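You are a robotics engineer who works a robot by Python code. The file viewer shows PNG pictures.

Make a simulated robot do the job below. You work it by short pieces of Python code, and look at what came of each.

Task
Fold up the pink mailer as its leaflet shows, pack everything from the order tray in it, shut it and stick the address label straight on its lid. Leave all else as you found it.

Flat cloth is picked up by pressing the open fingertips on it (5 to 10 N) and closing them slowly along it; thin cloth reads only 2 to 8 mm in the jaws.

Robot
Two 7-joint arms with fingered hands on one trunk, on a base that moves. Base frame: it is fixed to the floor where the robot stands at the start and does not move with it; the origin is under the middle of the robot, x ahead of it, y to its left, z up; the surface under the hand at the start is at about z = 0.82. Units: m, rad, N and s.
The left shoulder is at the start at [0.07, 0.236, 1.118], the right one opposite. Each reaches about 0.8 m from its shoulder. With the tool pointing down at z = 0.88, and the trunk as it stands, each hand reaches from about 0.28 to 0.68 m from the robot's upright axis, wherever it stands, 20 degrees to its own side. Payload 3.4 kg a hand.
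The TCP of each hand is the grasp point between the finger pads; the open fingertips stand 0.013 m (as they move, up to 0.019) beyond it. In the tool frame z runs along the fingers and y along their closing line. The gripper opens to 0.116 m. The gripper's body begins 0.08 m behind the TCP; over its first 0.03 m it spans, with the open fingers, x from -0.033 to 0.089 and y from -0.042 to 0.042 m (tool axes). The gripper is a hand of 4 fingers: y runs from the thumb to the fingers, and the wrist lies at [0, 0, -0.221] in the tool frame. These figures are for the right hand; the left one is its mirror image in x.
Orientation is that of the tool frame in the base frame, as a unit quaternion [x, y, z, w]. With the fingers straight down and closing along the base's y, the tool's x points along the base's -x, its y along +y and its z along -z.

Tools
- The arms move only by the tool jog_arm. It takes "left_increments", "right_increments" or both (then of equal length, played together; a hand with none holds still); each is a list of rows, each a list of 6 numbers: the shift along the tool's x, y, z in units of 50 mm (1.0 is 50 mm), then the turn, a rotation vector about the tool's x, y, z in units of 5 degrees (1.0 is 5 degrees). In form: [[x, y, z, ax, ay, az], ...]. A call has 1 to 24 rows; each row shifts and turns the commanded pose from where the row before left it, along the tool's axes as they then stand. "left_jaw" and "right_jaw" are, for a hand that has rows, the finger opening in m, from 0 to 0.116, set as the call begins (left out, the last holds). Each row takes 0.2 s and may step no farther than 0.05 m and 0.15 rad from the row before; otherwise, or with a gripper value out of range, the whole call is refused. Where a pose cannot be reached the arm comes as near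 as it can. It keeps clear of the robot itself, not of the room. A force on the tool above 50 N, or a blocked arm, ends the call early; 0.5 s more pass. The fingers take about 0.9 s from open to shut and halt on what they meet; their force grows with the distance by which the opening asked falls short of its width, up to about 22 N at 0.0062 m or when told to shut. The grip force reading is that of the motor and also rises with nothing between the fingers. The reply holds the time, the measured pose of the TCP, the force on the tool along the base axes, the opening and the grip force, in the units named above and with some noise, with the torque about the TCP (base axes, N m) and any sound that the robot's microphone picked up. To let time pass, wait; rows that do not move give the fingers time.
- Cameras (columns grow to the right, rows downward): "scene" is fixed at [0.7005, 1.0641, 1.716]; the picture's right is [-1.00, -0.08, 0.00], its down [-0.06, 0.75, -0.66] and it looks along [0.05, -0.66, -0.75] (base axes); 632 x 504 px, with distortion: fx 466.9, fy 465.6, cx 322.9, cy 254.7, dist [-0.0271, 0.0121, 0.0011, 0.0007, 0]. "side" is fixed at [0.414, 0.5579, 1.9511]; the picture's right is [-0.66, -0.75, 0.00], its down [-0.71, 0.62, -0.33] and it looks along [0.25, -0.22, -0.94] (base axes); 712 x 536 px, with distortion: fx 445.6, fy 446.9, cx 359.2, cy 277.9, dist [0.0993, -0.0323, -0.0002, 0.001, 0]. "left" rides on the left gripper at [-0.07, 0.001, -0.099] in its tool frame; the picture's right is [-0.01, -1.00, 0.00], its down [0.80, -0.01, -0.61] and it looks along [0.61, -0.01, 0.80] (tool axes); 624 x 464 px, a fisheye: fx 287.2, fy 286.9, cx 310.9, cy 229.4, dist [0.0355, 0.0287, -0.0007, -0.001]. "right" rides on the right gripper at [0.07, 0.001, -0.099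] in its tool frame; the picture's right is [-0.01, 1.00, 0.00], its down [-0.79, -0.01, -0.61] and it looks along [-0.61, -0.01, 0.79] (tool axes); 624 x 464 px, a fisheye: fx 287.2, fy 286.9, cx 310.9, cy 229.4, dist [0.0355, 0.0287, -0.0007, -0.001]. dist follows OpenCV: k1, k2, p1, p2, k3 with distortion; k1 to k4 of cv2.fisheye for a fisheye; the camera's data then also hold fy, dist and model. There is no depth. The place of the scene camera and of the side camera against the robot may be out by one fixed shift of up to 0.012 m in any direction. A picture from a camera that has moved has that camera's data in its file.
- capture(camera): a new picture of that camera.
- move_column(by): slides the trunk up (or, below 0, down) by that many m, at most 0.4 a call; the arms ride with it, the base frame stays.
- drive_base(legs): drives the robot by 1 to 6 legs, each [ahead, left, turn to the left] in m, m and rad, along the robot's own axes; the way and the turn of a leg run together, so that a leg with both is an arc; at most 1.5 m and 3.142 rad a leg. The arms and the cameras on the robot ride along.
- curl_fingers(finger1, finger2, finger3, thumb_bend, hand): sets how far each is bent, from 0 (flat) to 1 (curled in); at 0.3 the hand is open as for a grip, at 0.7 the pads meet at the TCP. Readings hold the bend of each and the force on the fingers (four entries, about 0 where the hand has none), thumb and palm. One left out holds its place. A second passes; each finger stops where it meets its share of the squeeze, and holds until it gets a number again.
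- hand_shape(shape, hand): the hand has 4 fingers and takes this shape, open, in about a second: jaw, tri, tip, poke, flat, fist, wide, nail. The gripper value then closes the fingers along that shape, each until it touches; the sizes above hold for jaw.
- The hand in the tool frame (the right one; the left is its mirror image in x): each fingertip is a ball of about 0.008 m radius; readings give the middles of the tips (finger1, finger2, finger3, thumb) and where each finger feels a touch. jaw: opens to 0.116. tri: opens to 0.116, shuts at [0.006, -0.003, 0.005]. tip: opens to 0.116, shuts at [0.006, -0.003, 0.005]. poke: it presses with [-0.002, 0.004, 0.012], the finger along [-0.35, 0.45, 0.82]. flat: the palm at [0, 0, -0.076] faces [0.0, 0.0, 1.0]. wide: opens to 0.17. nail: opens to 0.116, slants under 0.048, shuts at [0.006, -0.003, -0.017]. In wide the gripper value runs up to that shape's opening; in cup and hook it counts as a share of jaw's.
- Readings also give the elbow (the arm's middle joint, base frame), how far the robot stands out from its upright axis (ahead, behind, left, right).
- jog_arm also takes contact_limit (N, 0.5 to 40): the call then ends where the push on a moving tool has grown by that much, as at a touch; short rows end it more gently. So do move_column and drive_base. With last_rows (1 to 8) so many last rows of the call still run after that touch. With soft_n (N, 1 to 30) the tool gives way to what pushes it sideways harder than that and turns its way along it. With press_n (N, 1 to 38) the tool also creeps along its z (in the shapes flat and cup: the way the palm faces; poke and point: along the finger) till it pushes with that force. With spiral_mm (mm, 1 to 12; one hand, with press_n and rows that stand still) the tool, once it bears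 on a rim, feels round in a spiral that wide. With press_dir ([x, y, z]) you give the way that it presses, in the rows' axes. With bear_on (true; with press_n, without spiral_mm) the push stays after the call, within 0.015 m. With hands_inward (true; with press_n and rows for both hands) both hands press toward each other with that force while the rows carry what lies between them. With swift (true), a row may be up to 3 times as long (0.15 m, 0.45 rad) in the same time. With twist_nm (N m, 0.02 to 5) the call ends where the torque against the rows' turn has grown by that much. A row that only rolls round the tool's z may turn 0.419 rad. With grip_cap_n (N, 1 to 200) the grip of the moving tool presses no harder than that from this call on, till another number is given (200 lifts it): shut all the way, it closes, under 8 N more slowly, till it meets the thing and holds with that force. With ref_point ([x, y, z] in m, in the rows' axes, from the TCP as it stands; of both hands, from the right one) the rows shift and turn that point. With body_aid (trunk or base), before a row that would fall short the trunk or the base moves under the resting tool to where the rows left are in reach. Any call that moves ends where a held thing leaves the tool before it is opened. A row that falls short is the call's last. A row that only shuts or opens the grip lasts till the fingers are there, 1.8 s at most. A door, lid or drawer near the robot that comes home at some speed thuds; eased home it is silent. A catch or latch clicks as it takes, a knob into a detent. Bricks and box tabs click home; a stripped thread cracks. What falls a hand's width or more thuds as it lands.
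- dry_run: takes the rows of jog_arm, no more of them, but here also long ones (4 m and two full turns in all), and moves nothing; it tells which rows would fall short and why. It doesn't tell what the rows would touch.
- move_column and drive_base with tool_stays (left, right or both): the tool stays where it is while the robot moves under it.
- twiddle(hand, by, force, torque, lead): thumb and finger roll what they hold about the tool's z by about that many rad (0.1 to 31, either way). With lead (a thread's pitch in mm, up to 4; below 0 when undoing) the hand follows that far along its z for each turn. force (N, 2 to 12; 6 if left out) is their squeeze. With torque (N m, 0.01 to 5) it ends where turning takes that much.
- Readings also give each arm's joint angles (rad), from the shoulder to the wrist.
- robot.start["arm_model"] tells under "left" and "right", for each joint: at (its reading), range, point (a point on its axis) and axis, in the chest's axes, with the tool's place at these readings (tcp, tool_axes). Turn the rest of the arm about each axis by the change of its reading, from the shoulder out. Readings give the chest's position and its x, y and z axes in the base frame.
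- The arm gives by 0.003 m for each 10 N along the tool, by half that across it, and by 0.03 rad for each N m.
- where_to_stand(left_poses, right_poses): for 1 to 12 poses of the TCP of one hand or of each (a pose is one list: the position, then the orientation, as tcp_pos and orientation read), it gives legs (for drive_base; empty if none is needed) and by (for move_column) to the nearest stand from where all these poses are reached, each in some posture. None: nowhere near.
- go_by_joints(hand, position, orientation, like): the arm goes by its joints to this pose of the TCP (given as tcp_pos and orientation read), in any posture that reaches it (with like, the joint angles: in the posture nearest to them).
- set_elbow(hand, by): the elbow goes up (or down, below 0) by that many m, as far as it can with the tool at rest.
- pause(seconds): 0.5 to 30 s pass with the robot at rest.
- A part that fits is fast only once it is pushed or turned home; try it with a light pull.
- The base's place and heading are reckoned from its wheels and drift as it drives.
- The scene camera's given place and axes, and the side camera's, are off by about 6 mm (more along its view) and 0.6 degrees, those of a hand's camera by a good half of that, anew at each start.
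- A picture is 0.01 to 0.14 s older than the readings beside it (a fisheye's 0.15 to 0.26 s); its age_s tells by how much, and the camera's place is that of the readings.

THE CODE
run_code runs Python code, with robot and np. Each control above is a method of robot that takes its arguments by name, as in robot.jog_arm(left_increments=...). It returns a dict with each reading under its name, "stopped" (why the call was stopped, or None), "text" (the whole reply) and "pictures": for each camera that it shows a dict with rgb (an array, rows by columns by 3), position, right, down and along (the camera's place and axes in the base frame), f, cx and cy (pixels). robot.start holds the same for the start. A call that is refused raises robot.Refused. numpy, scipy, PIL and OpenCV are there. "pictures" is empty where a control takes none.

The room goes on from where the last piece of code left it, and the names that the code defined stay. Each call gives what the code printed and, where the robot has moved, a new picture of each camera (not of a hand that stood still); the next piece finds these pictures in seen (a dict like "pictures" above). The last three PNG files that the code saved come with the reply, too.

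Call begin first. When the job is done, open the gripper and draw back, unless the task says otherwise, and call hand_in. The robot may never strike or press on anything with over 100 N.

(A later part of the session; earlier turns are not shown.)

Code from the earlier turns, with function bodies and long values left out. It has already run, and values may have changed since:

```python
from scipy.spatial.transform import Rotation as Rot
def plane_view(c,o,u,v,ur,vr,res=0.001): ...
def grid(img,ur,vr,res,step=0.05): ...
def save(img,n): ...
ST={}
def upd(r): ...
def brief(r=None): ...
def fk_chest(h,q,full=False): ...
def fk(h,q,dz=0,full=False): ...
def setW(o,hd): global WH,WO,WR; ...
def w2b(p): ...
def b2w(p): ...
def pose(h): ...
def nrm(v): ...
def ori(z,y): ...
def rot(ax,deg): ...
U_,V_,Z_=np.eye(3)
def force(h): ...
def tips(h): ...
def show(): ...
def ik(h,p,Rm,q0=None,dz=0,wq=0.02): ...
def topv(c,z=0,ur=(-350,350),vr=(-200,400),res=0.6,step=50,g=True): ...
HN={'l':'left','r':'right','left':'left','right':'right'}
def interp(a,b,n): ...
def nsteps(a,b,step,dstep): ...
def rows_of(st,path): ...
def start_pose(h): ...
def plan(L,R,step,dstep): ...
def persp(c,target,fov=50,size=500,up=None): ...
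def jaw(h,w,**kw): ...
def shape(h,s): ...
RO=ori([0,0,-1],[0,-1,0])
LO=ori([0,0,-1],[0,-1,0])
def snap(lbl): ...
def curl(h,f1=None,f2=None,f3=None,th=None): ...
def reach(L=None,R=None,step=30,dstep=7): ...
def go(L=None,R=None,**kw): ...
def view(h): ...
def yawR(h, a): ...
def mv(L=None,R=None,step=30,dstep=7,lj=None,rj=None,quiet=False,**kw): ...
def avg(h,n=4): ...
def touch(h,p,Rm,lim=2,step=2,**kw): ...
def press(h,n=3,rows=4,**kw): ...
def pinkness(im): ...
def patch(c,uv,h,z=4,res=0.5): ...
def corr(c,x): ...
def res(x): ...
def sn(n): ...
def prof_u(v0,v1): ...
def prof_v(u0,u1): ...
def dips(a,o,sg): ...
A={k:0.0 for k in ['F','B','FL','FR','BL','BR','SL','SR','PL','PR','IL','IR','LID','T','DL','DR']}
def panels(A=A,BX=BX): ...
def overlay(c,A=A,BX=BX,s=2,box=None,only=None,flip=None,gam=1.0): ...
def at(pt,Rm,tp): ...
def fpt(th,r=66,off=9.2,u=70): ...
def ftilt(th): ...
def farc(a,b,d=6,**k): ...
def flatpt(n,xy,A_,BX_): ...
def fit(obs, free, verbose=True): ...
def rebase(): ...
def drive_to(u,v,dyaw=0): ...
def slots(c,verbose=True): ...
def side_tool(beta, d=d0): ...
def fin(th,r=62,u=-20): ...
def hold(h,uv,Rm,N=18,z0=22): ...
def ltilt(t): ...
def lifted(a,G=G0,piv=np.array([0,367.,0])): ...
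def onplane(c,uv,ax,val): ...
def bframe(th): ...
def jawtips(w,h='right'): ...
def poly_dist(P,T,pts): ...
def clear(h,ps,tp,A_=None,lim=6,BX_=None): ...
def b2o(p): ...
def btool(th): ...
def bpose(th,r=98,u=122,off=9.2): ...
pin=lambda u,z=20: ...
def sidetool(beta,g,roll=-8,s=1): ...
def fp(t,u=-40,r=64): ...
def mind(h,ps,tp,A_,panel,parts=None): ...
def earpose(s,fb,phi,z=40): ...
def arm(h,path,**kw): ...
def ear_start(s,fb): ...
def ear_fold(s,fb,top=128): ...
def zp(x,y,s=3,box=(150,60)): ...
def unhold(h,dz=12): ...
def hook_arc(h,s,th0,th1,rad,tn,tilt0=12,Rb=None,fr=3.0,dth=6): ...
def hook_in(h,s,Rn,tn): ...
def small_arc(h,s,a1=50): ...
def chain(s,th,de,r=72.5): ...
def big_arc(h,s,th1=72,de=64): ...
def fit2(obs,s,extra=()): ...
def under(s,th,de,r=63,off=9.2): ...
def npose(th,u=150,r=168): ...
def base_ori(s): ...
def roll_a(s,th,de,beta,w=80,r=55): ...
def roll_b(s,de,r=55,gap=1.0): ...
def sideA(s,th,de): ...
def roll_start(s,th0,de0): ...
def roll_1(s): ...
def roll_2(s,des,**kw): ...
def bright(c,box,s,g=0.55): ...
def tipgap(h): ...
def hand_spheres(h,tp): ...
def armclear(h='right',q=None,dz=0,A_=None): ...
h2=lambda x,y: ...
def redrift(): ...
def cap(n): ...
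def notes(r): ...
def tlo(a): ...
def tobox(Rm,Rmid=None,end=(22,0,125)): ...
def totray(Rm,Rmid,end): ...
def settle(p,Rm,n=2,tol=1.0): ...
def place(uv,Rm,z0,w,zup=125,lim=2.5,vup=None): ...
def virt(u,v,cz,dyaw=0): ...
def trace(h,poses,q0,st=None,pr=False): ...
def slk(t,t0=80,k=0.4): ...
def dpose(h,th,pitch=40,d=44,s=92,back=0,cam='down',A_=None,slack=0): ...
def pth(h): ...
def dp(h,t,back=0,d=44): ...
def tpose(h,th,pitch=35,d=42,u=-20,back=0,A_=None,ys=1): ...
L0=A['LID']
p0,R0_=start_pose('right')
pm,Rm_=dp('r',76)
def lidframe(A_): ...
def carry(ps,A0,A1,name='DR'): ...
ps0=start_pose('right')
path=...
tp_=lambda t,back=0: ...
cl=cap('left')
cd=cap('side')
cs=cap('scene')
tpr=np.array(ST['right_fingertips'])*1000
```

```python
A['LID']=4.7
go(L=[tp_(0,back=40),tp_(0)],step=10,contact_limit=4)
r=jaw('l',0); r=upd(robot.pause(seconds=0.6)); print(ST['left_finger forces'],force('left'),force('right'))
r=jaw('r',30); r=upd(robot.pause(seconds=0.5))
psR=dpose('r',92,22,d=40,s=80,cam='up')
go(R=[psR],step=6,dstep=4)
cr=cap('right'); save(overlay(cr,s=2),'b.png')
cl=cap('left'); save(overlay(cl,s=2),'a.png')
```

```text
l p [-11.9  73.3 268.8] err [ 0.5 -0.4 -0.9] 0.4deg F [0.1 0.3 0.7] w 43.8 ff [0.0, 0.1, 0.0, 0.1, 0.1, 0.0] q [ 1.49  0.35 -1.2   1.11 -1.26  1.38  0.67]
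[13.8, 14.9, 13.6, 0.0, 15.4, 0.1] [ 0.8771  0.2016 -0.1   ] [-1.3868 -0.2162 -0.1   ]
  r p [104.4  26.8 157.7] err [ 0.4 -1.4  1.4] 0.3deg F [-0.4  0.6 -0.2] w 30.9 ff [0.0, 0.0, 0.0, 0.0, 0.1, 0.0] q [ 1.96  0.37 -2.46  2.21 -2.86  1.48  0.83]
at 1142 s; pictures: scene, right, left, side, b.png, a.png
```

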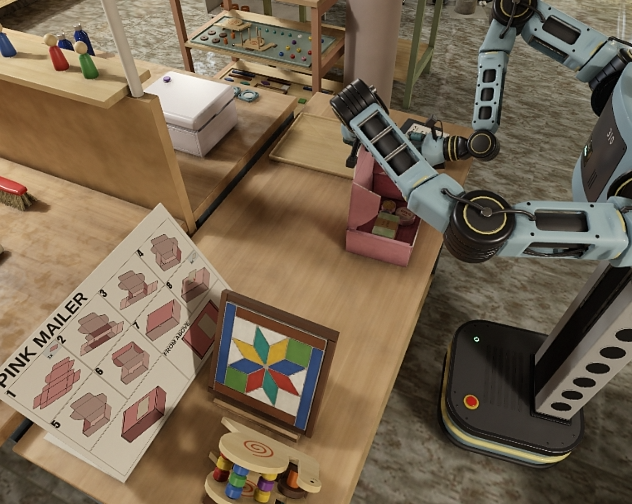

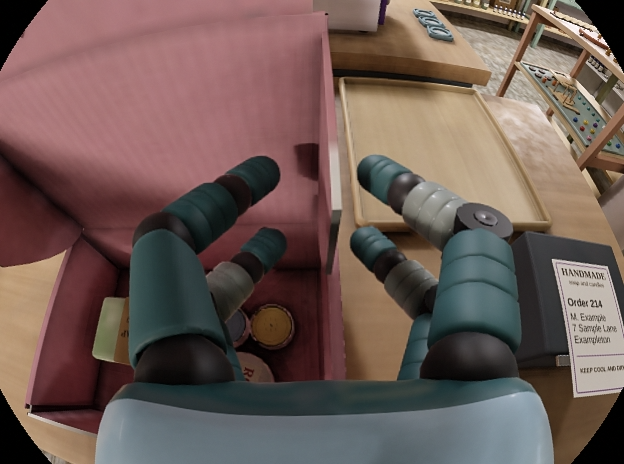

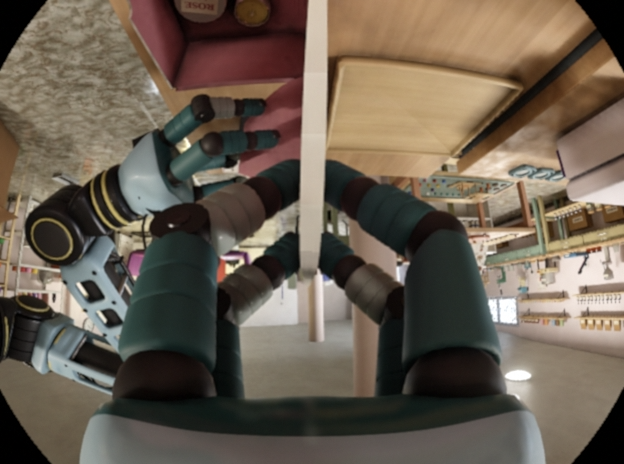

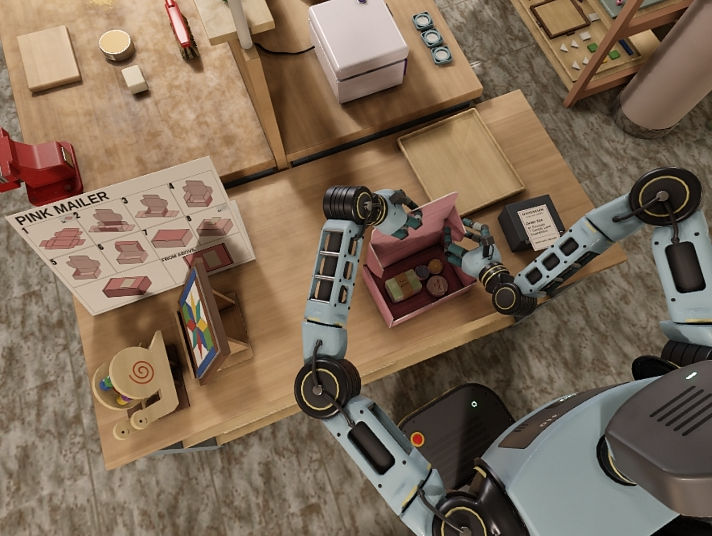

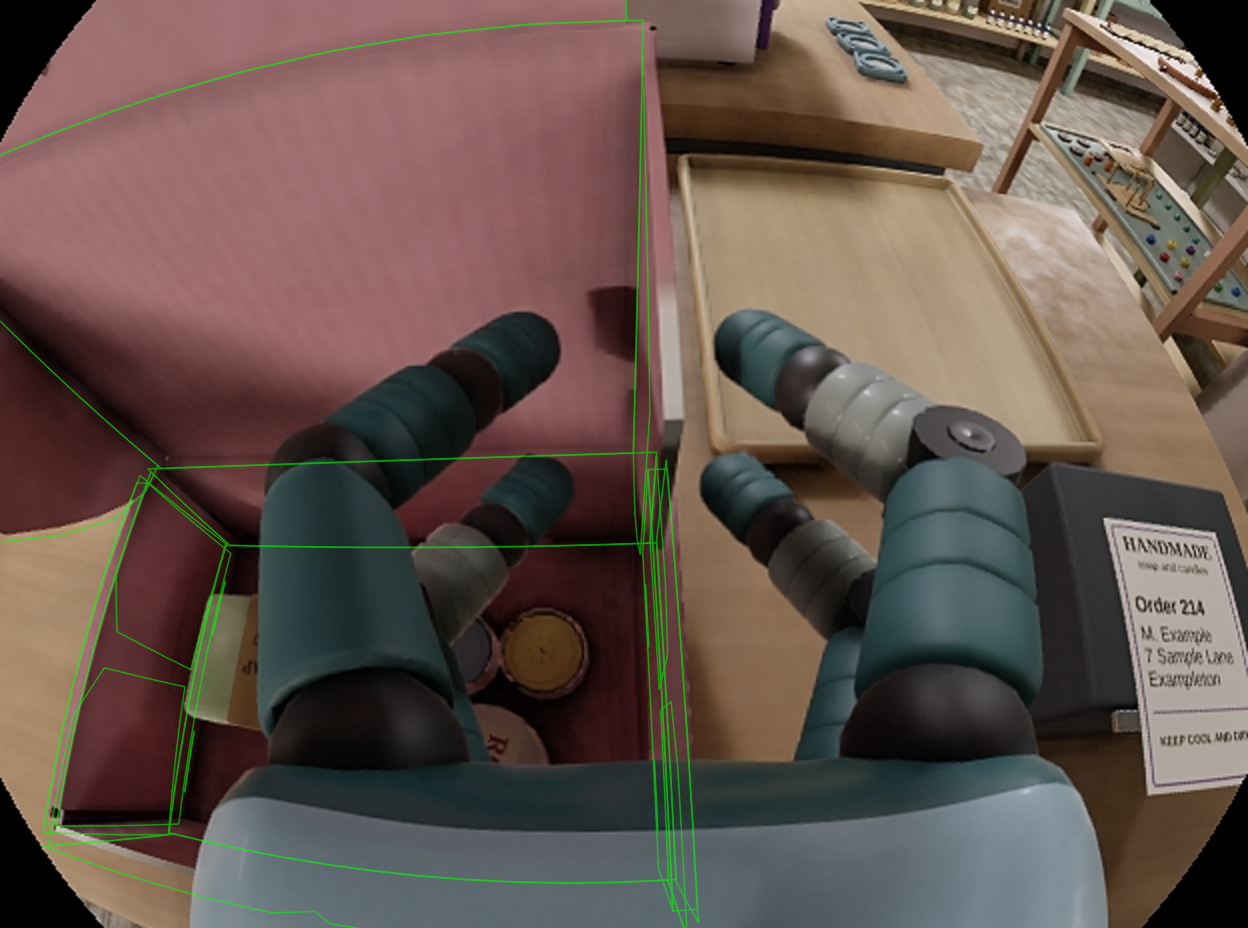

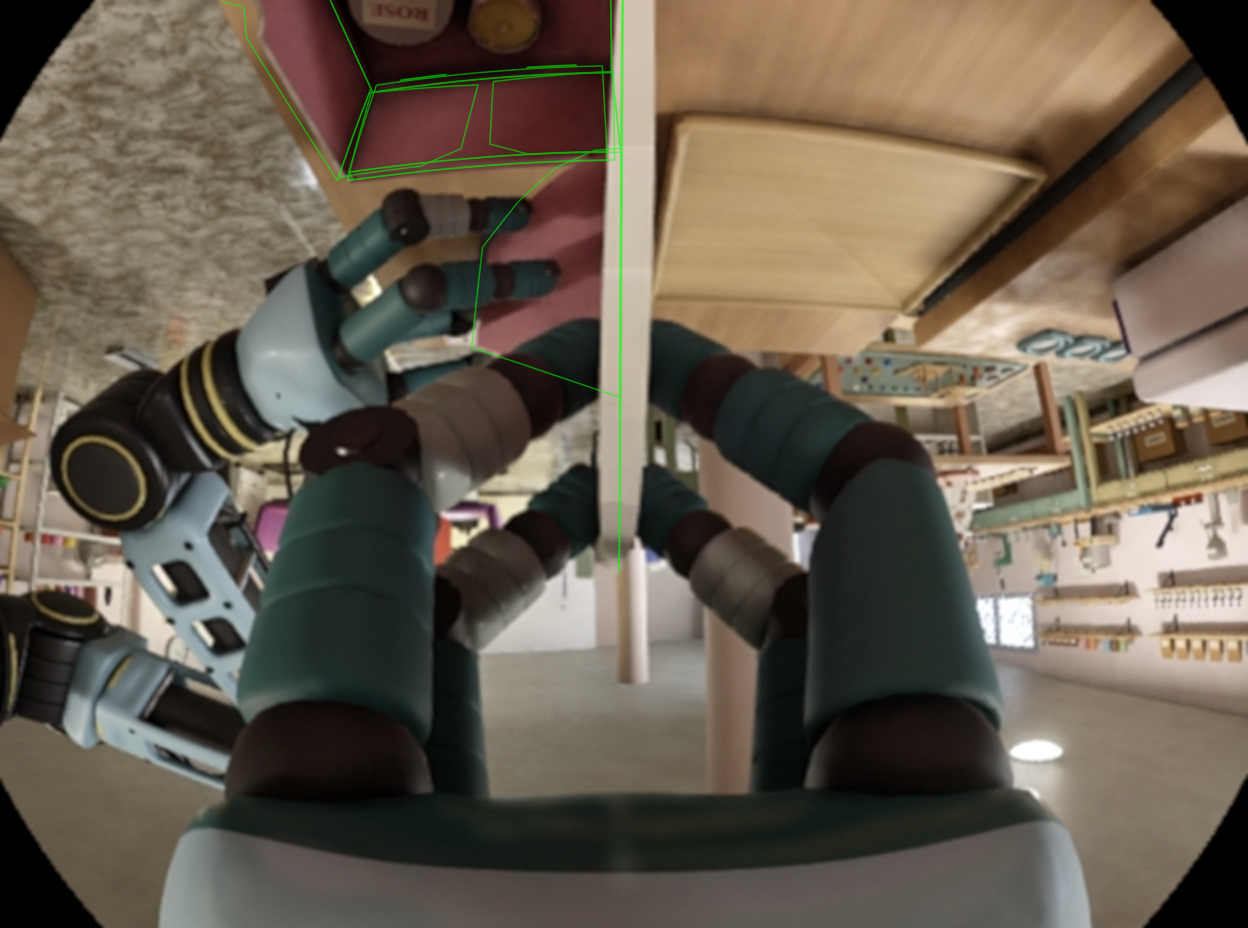

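```python
r=jaw('r',0); r=upd(robot.pause(seconds=0.6)); print(ST['right_finger forces'],force('left'),force('right'))
print(reach(L=[tp_(t) for t in range(5,106,5)]))
for t0,t1 in [(0,30),(30,60),(60,85),(85,105)]:
    r=go(L=[tp_(t) for t in np.linspace(t0,t1,6)[1:]],step=10,dstep=5); print(t1,'FR',force('right').round(1),ST['left_moment'])
    A['T']=t1
    if r['stopped'] or np.linalg.norm(force('left'))>14: break
cr=cap('right'); save(overlay(cr,s=2),'b.png')
cl=cap('left'); save(overlay(cl,s=2),'a.png')
```

```text
[14.3, 14.5, 12.8, 0.0, 15.8, 0.0] [-0.2252 -0.3596  0.3   ] [0.2633 1.0866 0.2   ]
True
  l p [-14.4  52.  265.7] err [-1.4  0.6  2.4] 0.4deg F [0.5 2.1 3. ] w 2.1 ff [15.9, 11.8, 16.7, 0.0, 14.1, 0.0] q [ 1.4   0.66 -1.27  1.75 -1.66  0.93  0.8 ]
30 FR [-0.2 -2.5  0. ] [-0.07, 0.15, 0.1]
  l p [-13.4  35.8 246.8] err [0.1 0.3 0.3] 0.8deg F [-1.2  0.1  5.1] w 2.0 ff [14.5, 12.4, 16.1, 0.1, 16.2, 0.1] q [ 1.15  0.81 -1.3   2.09 -2.52  0.61  1.07]
60 FR [ 0.7 -0.5  0.4] [-0.06, 0.05, 0.0]
  l p [-10.8  28.3 228.5] err [ 2.8 -1.6  0.6] 0.4deg F [ 1.3 -0.8  3.8] w 2.0 ff [14.6, 12.1, 15.3, 0.1, 16.1, 0.0] q [ 0.38  0.57 -0.74  2.08 -2.86  0.41  0.45]
85 FR [ 1.6  1.6 -0.3] [-0.08, 0.06, 0.0]
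  l p [-14.   30.7 211.5] err [-0.5 -1.  -0.9] 0.2deg F [ 3.7 -1.2  4. ] w 1.9 ff [14.1, 12.9, 15.9, 0.1, 15.2, 0.0] q [ 0.23  0.47 -0.69  1.89 -2.88 -0.04  0.07]
105 FR [-0.8  0.9  0.4] [0.0, 0.01, -0.08]
at 1153 s; pictures: scene, right, left, side, b.png, a.png
```

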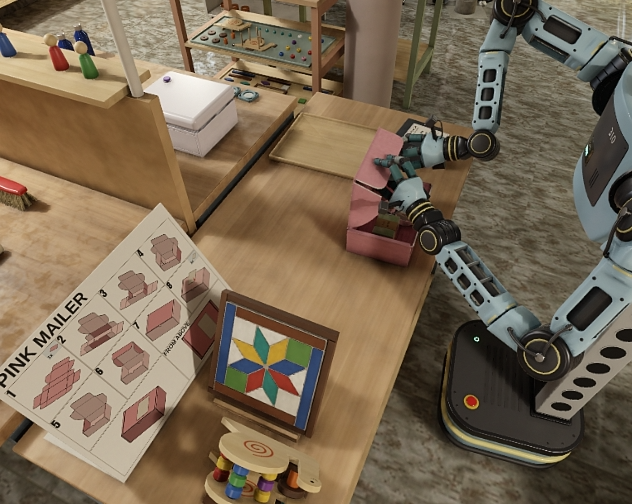

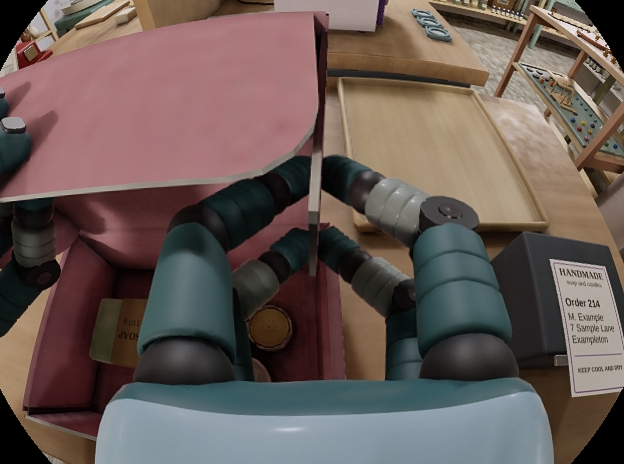

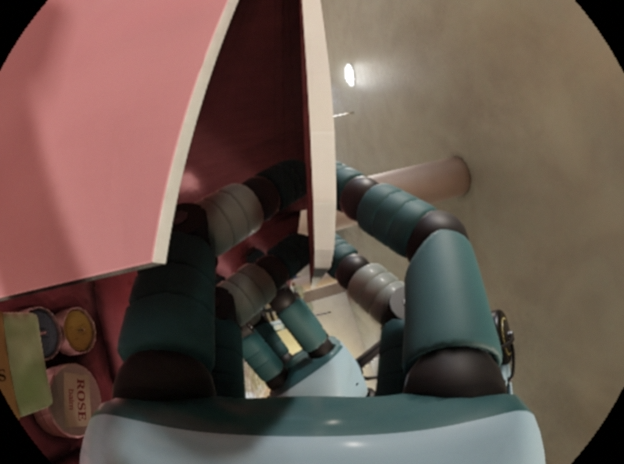

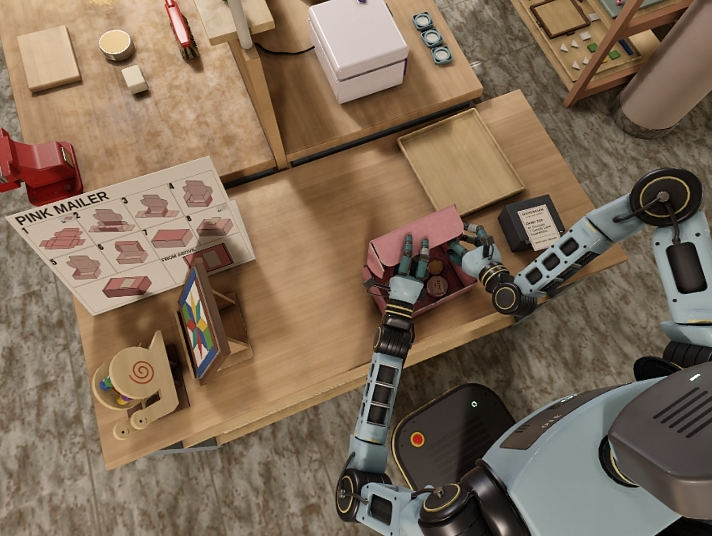

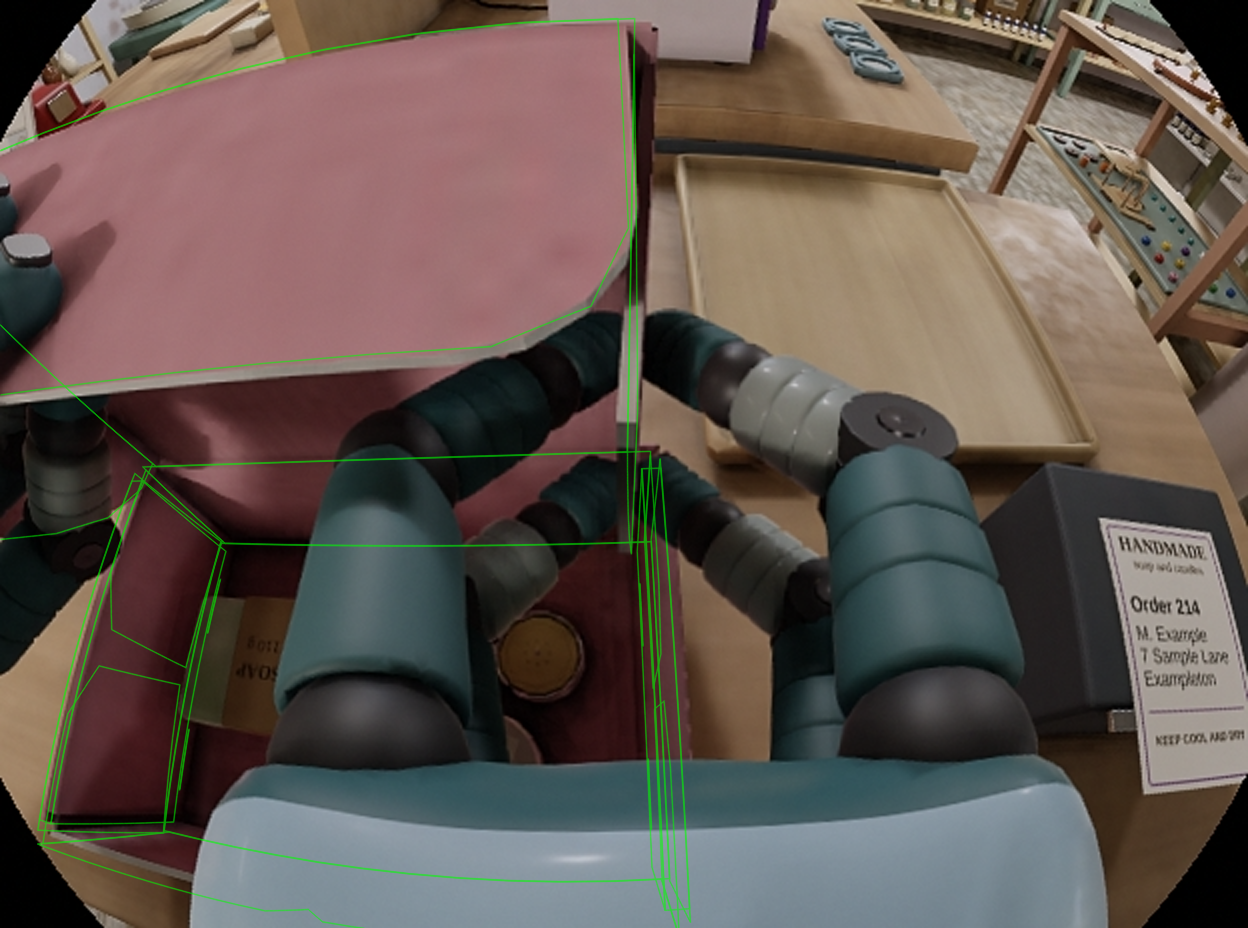

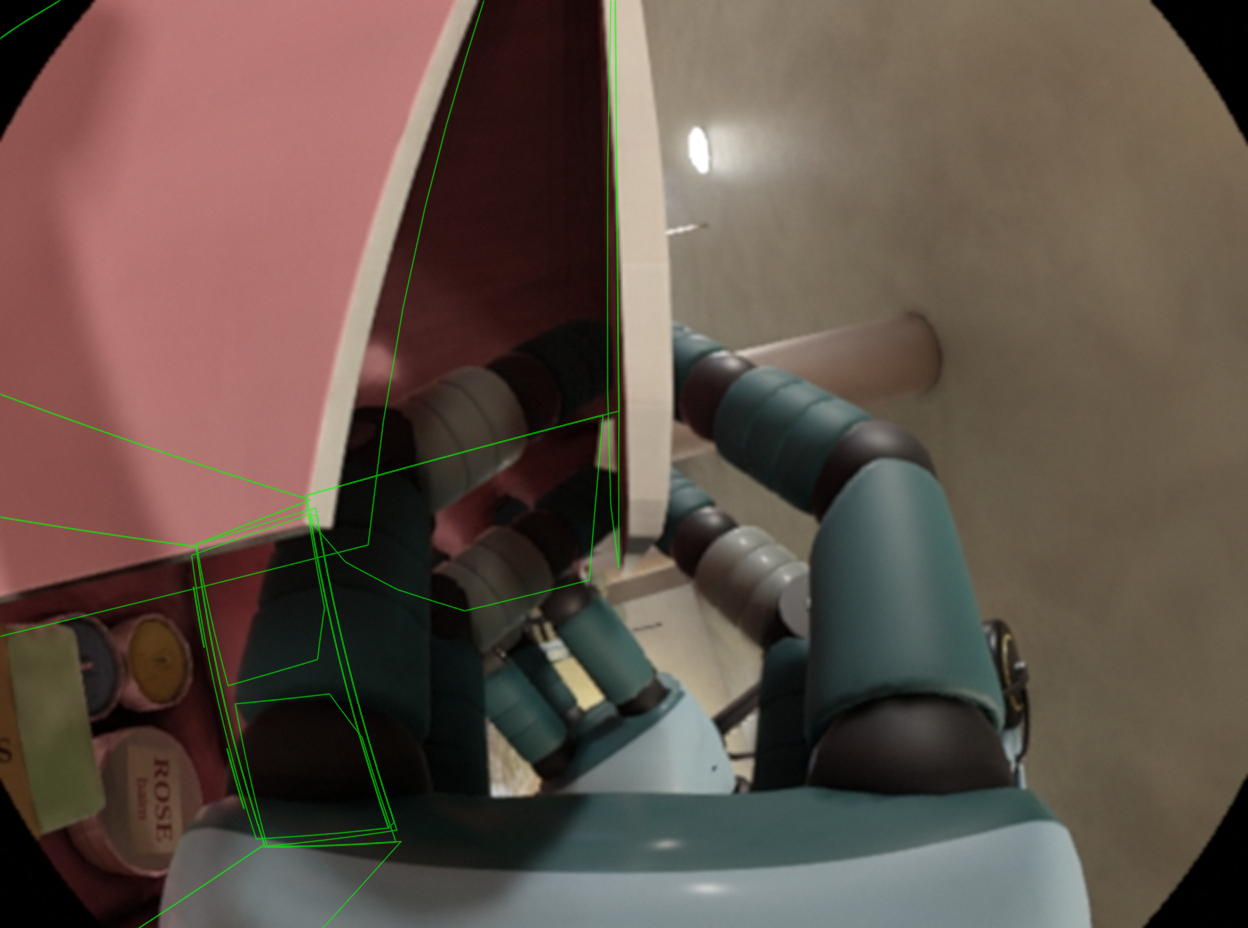

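```python
r=go(L=[tp_(t) for t in np.linspace(105,66,8)[1:]],step=10,dstep=5)
r=jaw('l',36); r=upd(robot.pause(seconds=0.5)); print(ST['left_finger forces'])
A['T']=66
go(L=[tp_(66,back=70)],step=12)
cl=cap('left'); save(overlay(cl,s=2),'a.png')
ps0=start_pose('right'); r=go(R=[carry(ps0,{'DR':92},{'DR':95})],step=4,dstep=1.5)
r=jaw('r',30); r=upd(robot.pause(seconds=0.5)); A['DR']=95
cr=cap('right'); save(overlay(cr,s=2),'b.png')
```

```text
l p [-14.2  34.6 241.3] err [-0.7  1.3 -1. ] 0.1deg F [ 2.3 -0.7 -0.1] w 1.9 ff [14.5, 14.4, 14.6, 0.1, 14.2, 0.0] q [ 0.38  0.33 -0.5   2.1  -2.52  0.94  0.24]
[0.0, 0.0, 0.0, 0.0, 0.0, 0.0]
  l p [-60.1 -14.8 263.7] err [-0.2 -0.   0.6] 0.3deg F [-0.4  0.  -0.5] w 35.9 ff [0.1, 0.0, 0.0, 0.0, 0.0, 0.1] q [ 0.25  0.48 -0.36  2.35 -2.43  1.02  0.28]
  r p [102.1  25.  157.5] err [ 0.3 -2.4  1.6] 0.3deg F [-0.3  0.1 -0.7] w 0.6 ff [13.7, 15.1, 13.0, 0.0, 15.9, 0.0] q [ 1.93  0.34 -2.42  2.18 -2.79  1.52  0.82]
at 1164 s; pictures: scene, right, left, side, a.png, b.png
```

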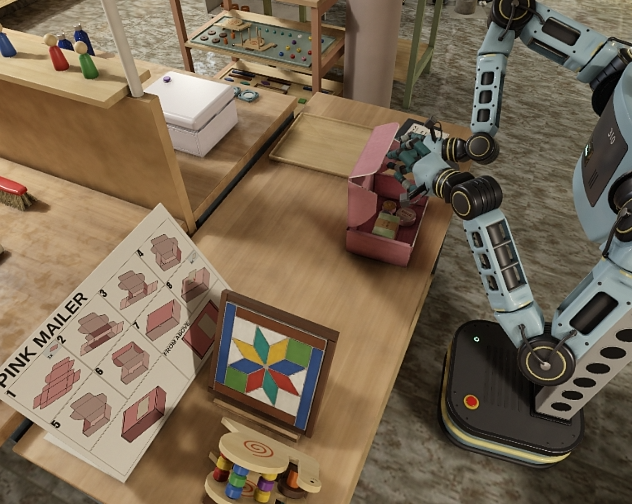

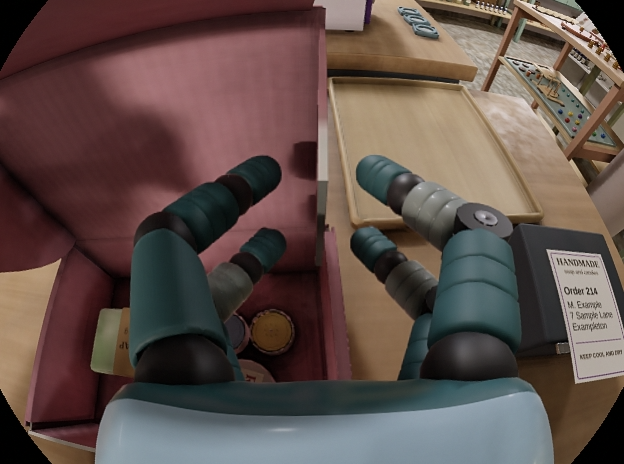

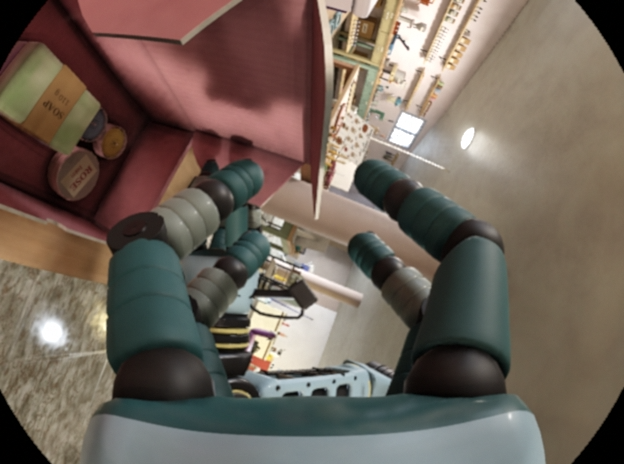

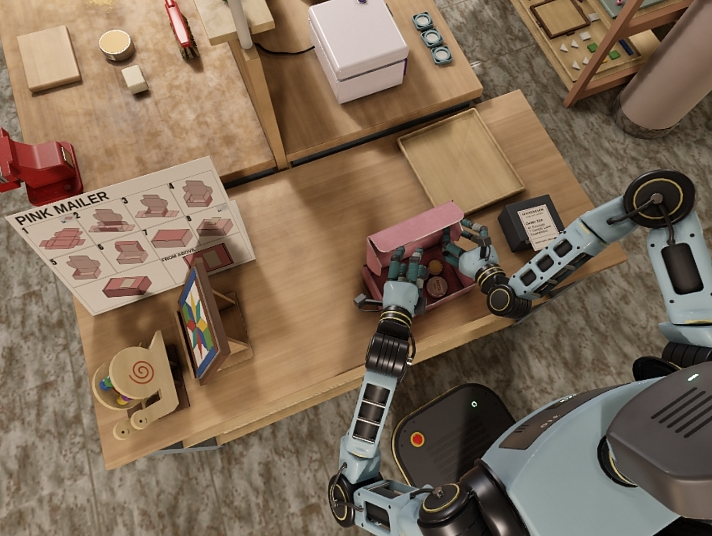

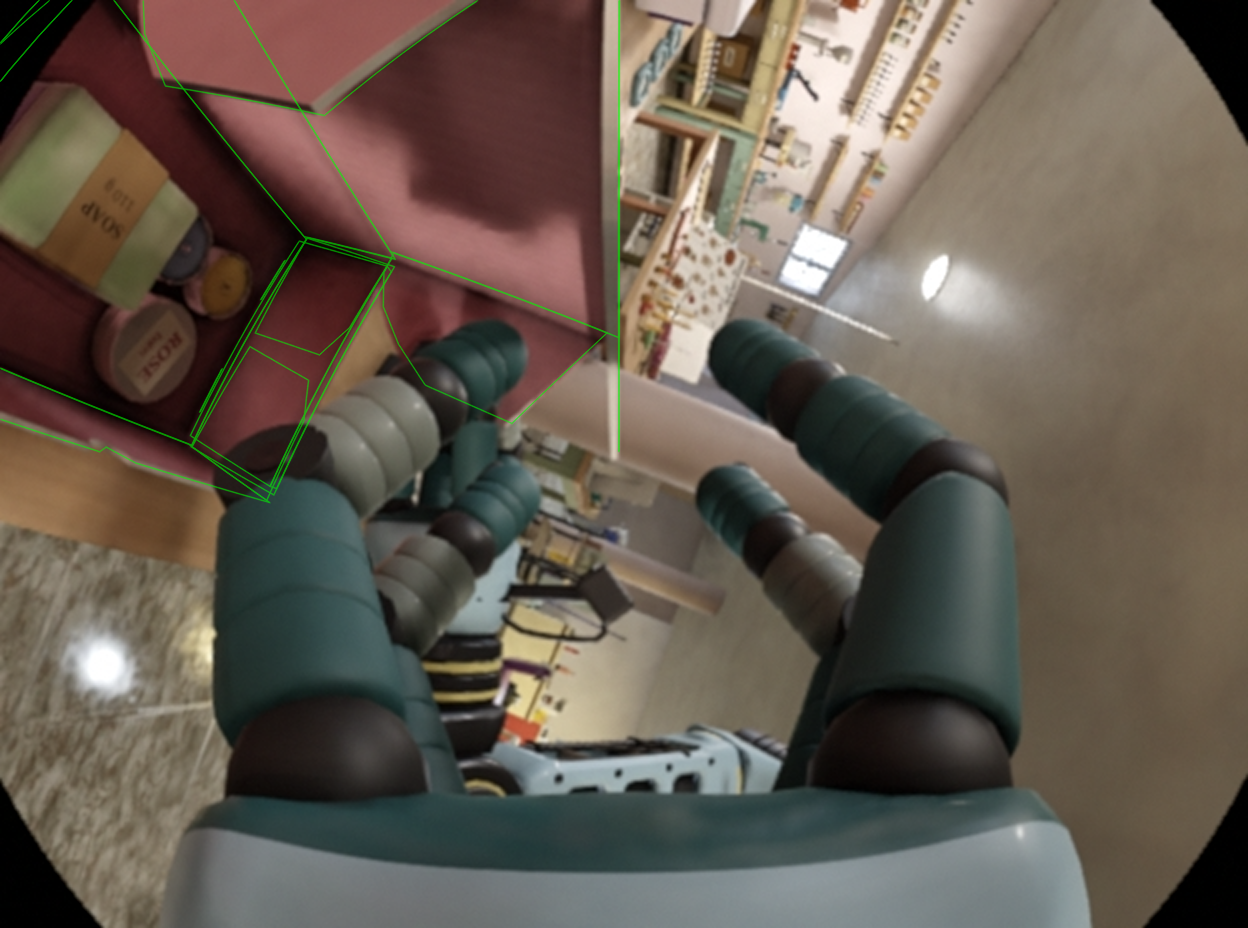

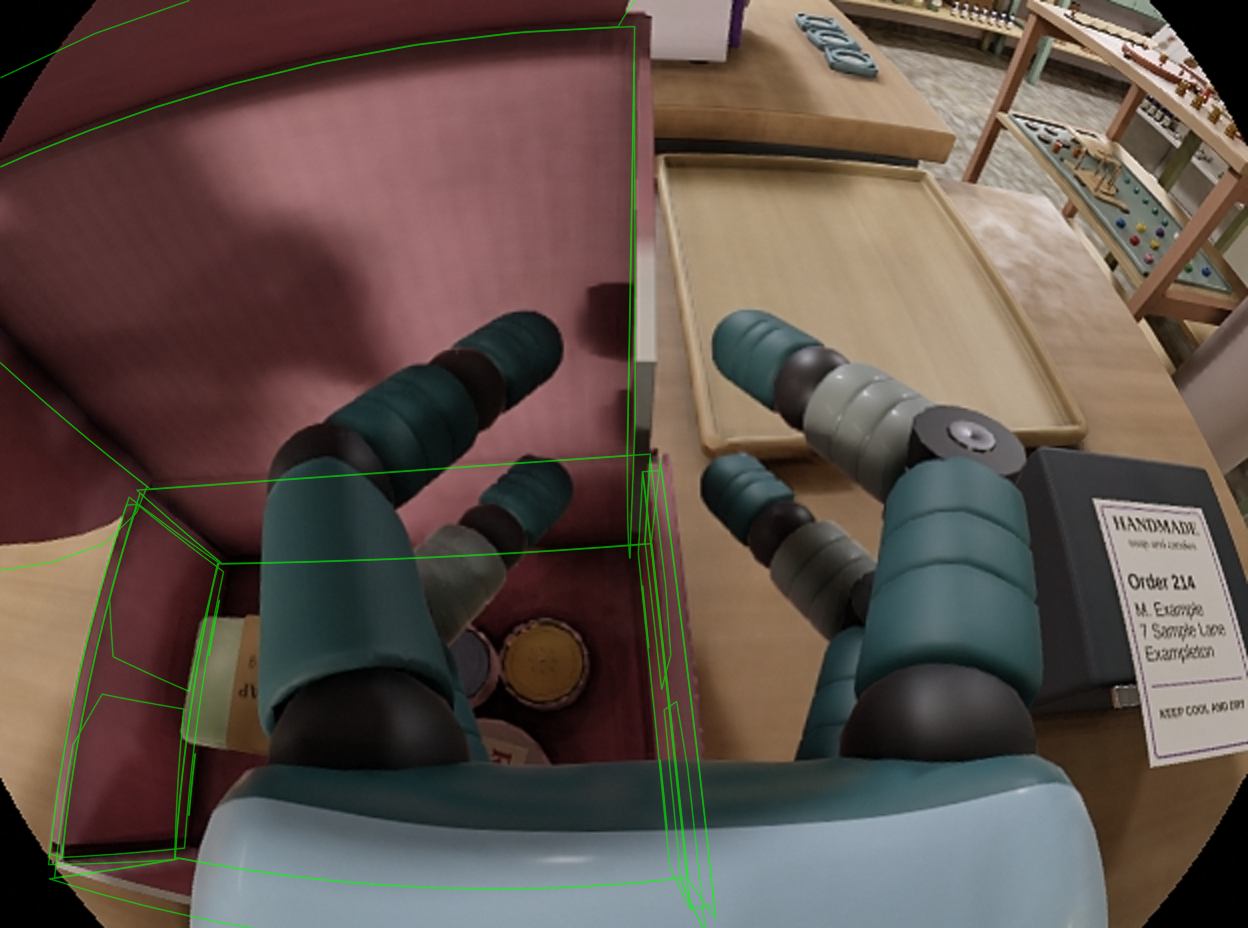

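```python
p,Rm=pose('right')
go(R=[(p-75*Rm[:,2],Rm)],step=15)
go(L=[([-150,-90,270],rot(U_,25)@yawR('left',-10)),([-190,-130,250],yawR('left',30))],R=[([170,-90,215],rot(U_,35)@yawR('right',-70)),([200,-120,235],rot(U_,10)@yawR('right',-20)),([190,-130,250],yawR('right',30))],step=30,dstep=8,lj=116,rj=116,grip_cap_n=200)
print(b2w(ST['left_elbow']),b2w(ST['right_elbow']))
```

```text
r p [ 94.5 -42.4 182.7] err [ 0.6 -0.6 -0.5] 0.4deg F [ 0.2 -1.  -0.2] w 30.4 ff [0.1, 0.0, 0.0, 0.0, 0.0, 0.0] q [ 1.96  0.32 -2.35  2.41 -2.71  1.74  0.88]
DRY: right hand would fall short: row 3, 4, 5, 6, 7, 8, 9, 10, 11, 12 (row 3: joint 4 at its end (1 is at the shoulder); short by 0.005 m and 0.035 rad; another posture of the arm reaches the last pose; with body_aid the robot looks for a place from which the rows are in reach)
left fingertips at the last pose, as now bent (base frame): [[0.476, 0.413, 1.068], [0.487, 0.376, 1.067], [0.537, 0.392, 1.068], [0.526, 0.427, 1.066]]
right fingertips at the last pose, as now bent (base frame): [[0.392, 0.033, 1.068], [0.418, 0.061, 1.067], [0.452, 0.03, 1.068], [0.426, 0.003, 1.067]]
Traceback (most recent call last):
  File "code159", line 3, in <module>
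    go(L=[([-150,-90,270],rot(U_,25)@yawR('left',-10)),([-190,-130,250],yawR('left',30))],R=[([170,-90,215],rot(U_,35)@yawR('right',-70)),([200,-120,235],rot(U_,10)@yawR('right',-20)),([190,-130,250],yawR('right',30))],step=30,dstep=8,lj=116,rj=116,grip_cap_n=200)
    ~~^^^^^^^^^^^^^^^^^^^^^^^^^^^^^^^^^^^^^^^^^^^^^^^^^^^^^^^^^^^^^^^^^^^^^^^^^^^^^^^^^^^^^^^^^^^^^^^^^^^^^^^^^^^^^^^^^^^^^^^^^^^^^^^^^^^^^^^^^^^^^^^^^^^^^^^^^^^^^^^^^^^^^^^^^^^^^^^^^^^^^^^^^^^^^^^^^^^^^^^^^^^^^^^^^^^^^^^^^^^^^^^^^^^^^^^^^^^^^^^^^^^^^^^^^^^^^^^^^^
  File "code13", line 10, in go
    if not reach(L,R): raise RuntimeError('not in reach')
                       ^^^^^^^^^^^^^^^^^^^^^^^^^^^^^^^^^^
RuntimeError: not in reach
at 1165 s; pictures: scene, right, side
```

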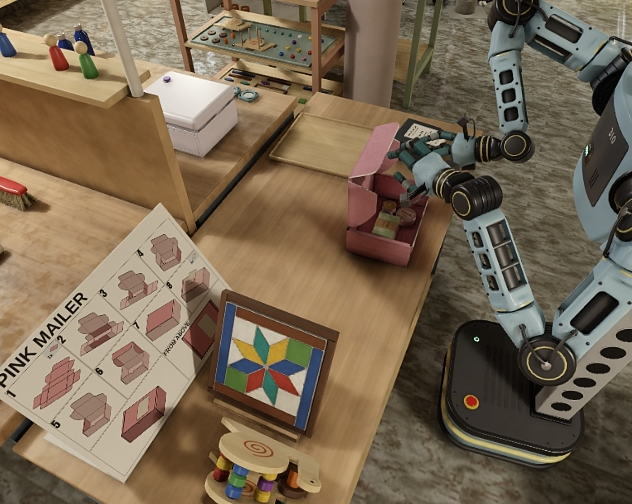

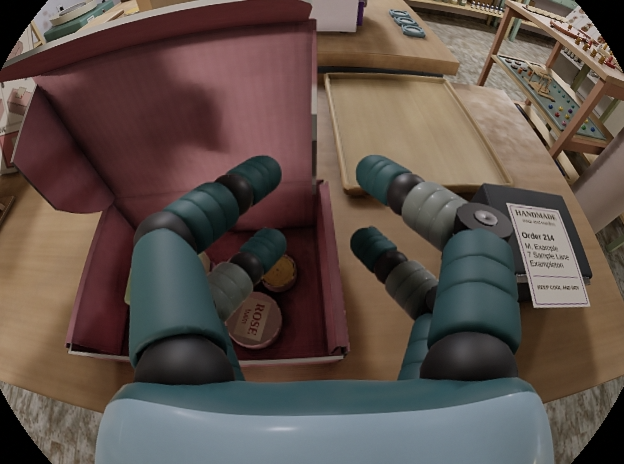

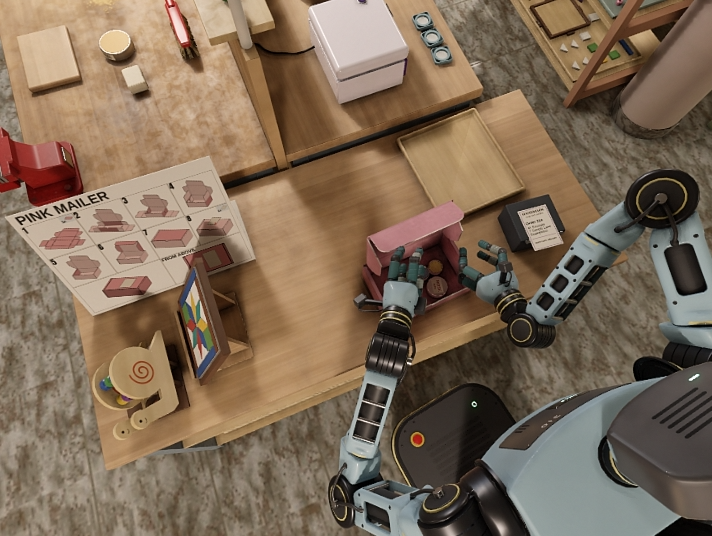

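```python
go(L=[([-120,-60,255],rot(U_,20)@yawR('left',-5)),([-185,-80,220],yawR('left',30))],step=30,dstep=8)
go(R=[([125,-55,190],rot(U_,25)@yawR('right',-85)),([190,-60,200],yawR('right',-60)),([190,-80,220],yawR('right',30))],step=30,dstep=8)
r=upd(robot.jog_arm(left_increments=[[0]*6],right_increments=[[0]*6],left_jaw=0.116,right_jaw=0.116,grip_cap_n=200))
print(b2w(ST['left_elbow']),b2w(ST['right_elbow']))
```

```text
l p [-184.4  -81.3  217.9] err [ 0.6 -1.3 -2.1] 0.4deg F [-0.6 -0.4  0.6] w 35.7 ff [0.0, 0.0, 0.1, 0.0, 0.1, 0.1] q [ 1.41  0.82 -1.18  1.97 -1.56  1.86  1.63]
  r p [189.  -78.4 221. ] err [-1.   1.6  1. ] 0.1deg F [-0.3 -0.3 -0.3] w 30.4 ff [0.0, 0.1, 0.1, 0.0, 0.0, 0.0] q [ 2.3   0.91 -2.18  2.04 -1.2   1.39  1.51]
[-428.7292 -240.9219  351.5   ] [ 426.1006 -271.3031  484.    ]
at 1175 s; pictures: scene, right, left, side
```

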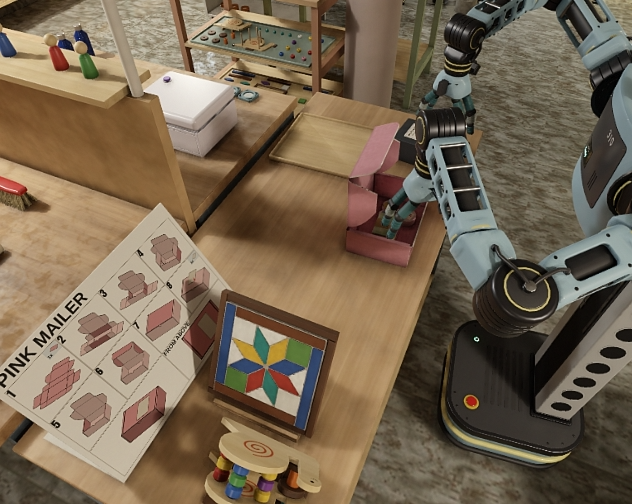

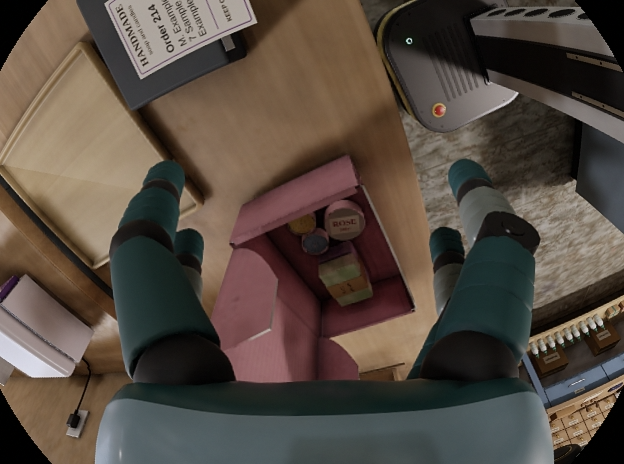

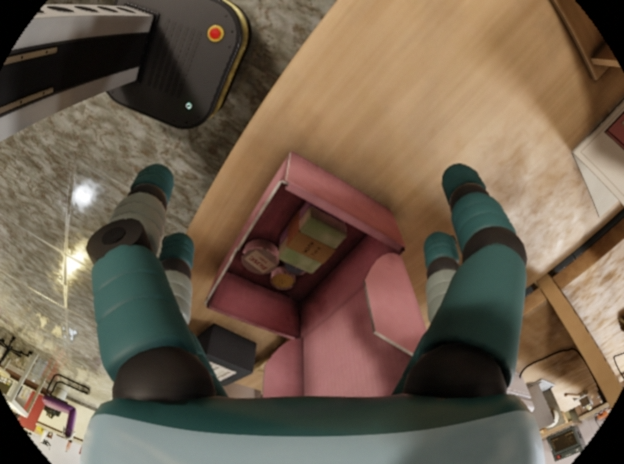

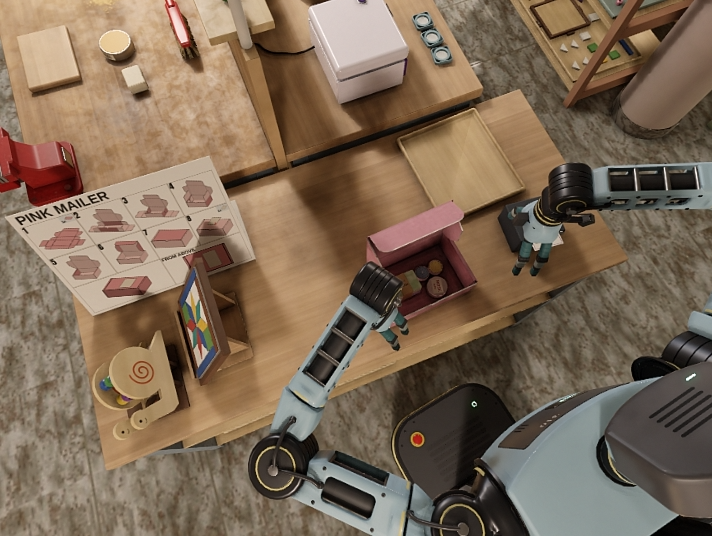

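```python
r=upd(robot.set_elbow(hand='right',by=-0.12)); print(notes(r),b2w(ST['right_elbow']))
r=upd(robot.drive_base(legs=[[0.06,0,0]])); print(notes(r),b2w([*ST['robot x, y, heading'][:2],0]))
go(L=[([-200,10,190],rot(V_,-15)@LO)],R=[([200,10,190],rot(V_,15)@RO)],step=25)
cl=cap('left'); cr=cap('right')
save(overlay(cl,s=2),'a.png'); save(overlay(cr,s=2),'b.png')
```

```text
[] [ 440.0031 -246.9704  373.1   ]
[] [  -7.397  -449.9512 -822.    ]
  l p [-201.4    8.   191.8] err [-1.4 -2.   1.8] 0.3deg F [-1.3 -0.1  0.3] w 115.5 ff [0.0, 0.1, 0.0, 0.0, 0.1, 0.0] q [ 1.32  0.97 -1.17  1.88 -1.48  1.59  0.87]
  r p [197.9   8.6 190.8] err [-2.1 -1.4  0.8] 0.4deg F [-0.1 -0.2  0.2] w 115.9 ff [0.1, 0.0, 0.2, 0.0, 0.0, 0.0] q [ 1.36  1.12 -1.22  1.94 -1.43  1.56  0.84]
at 1180 s; pictures: scene, right, left, side, a.png, b.png
```

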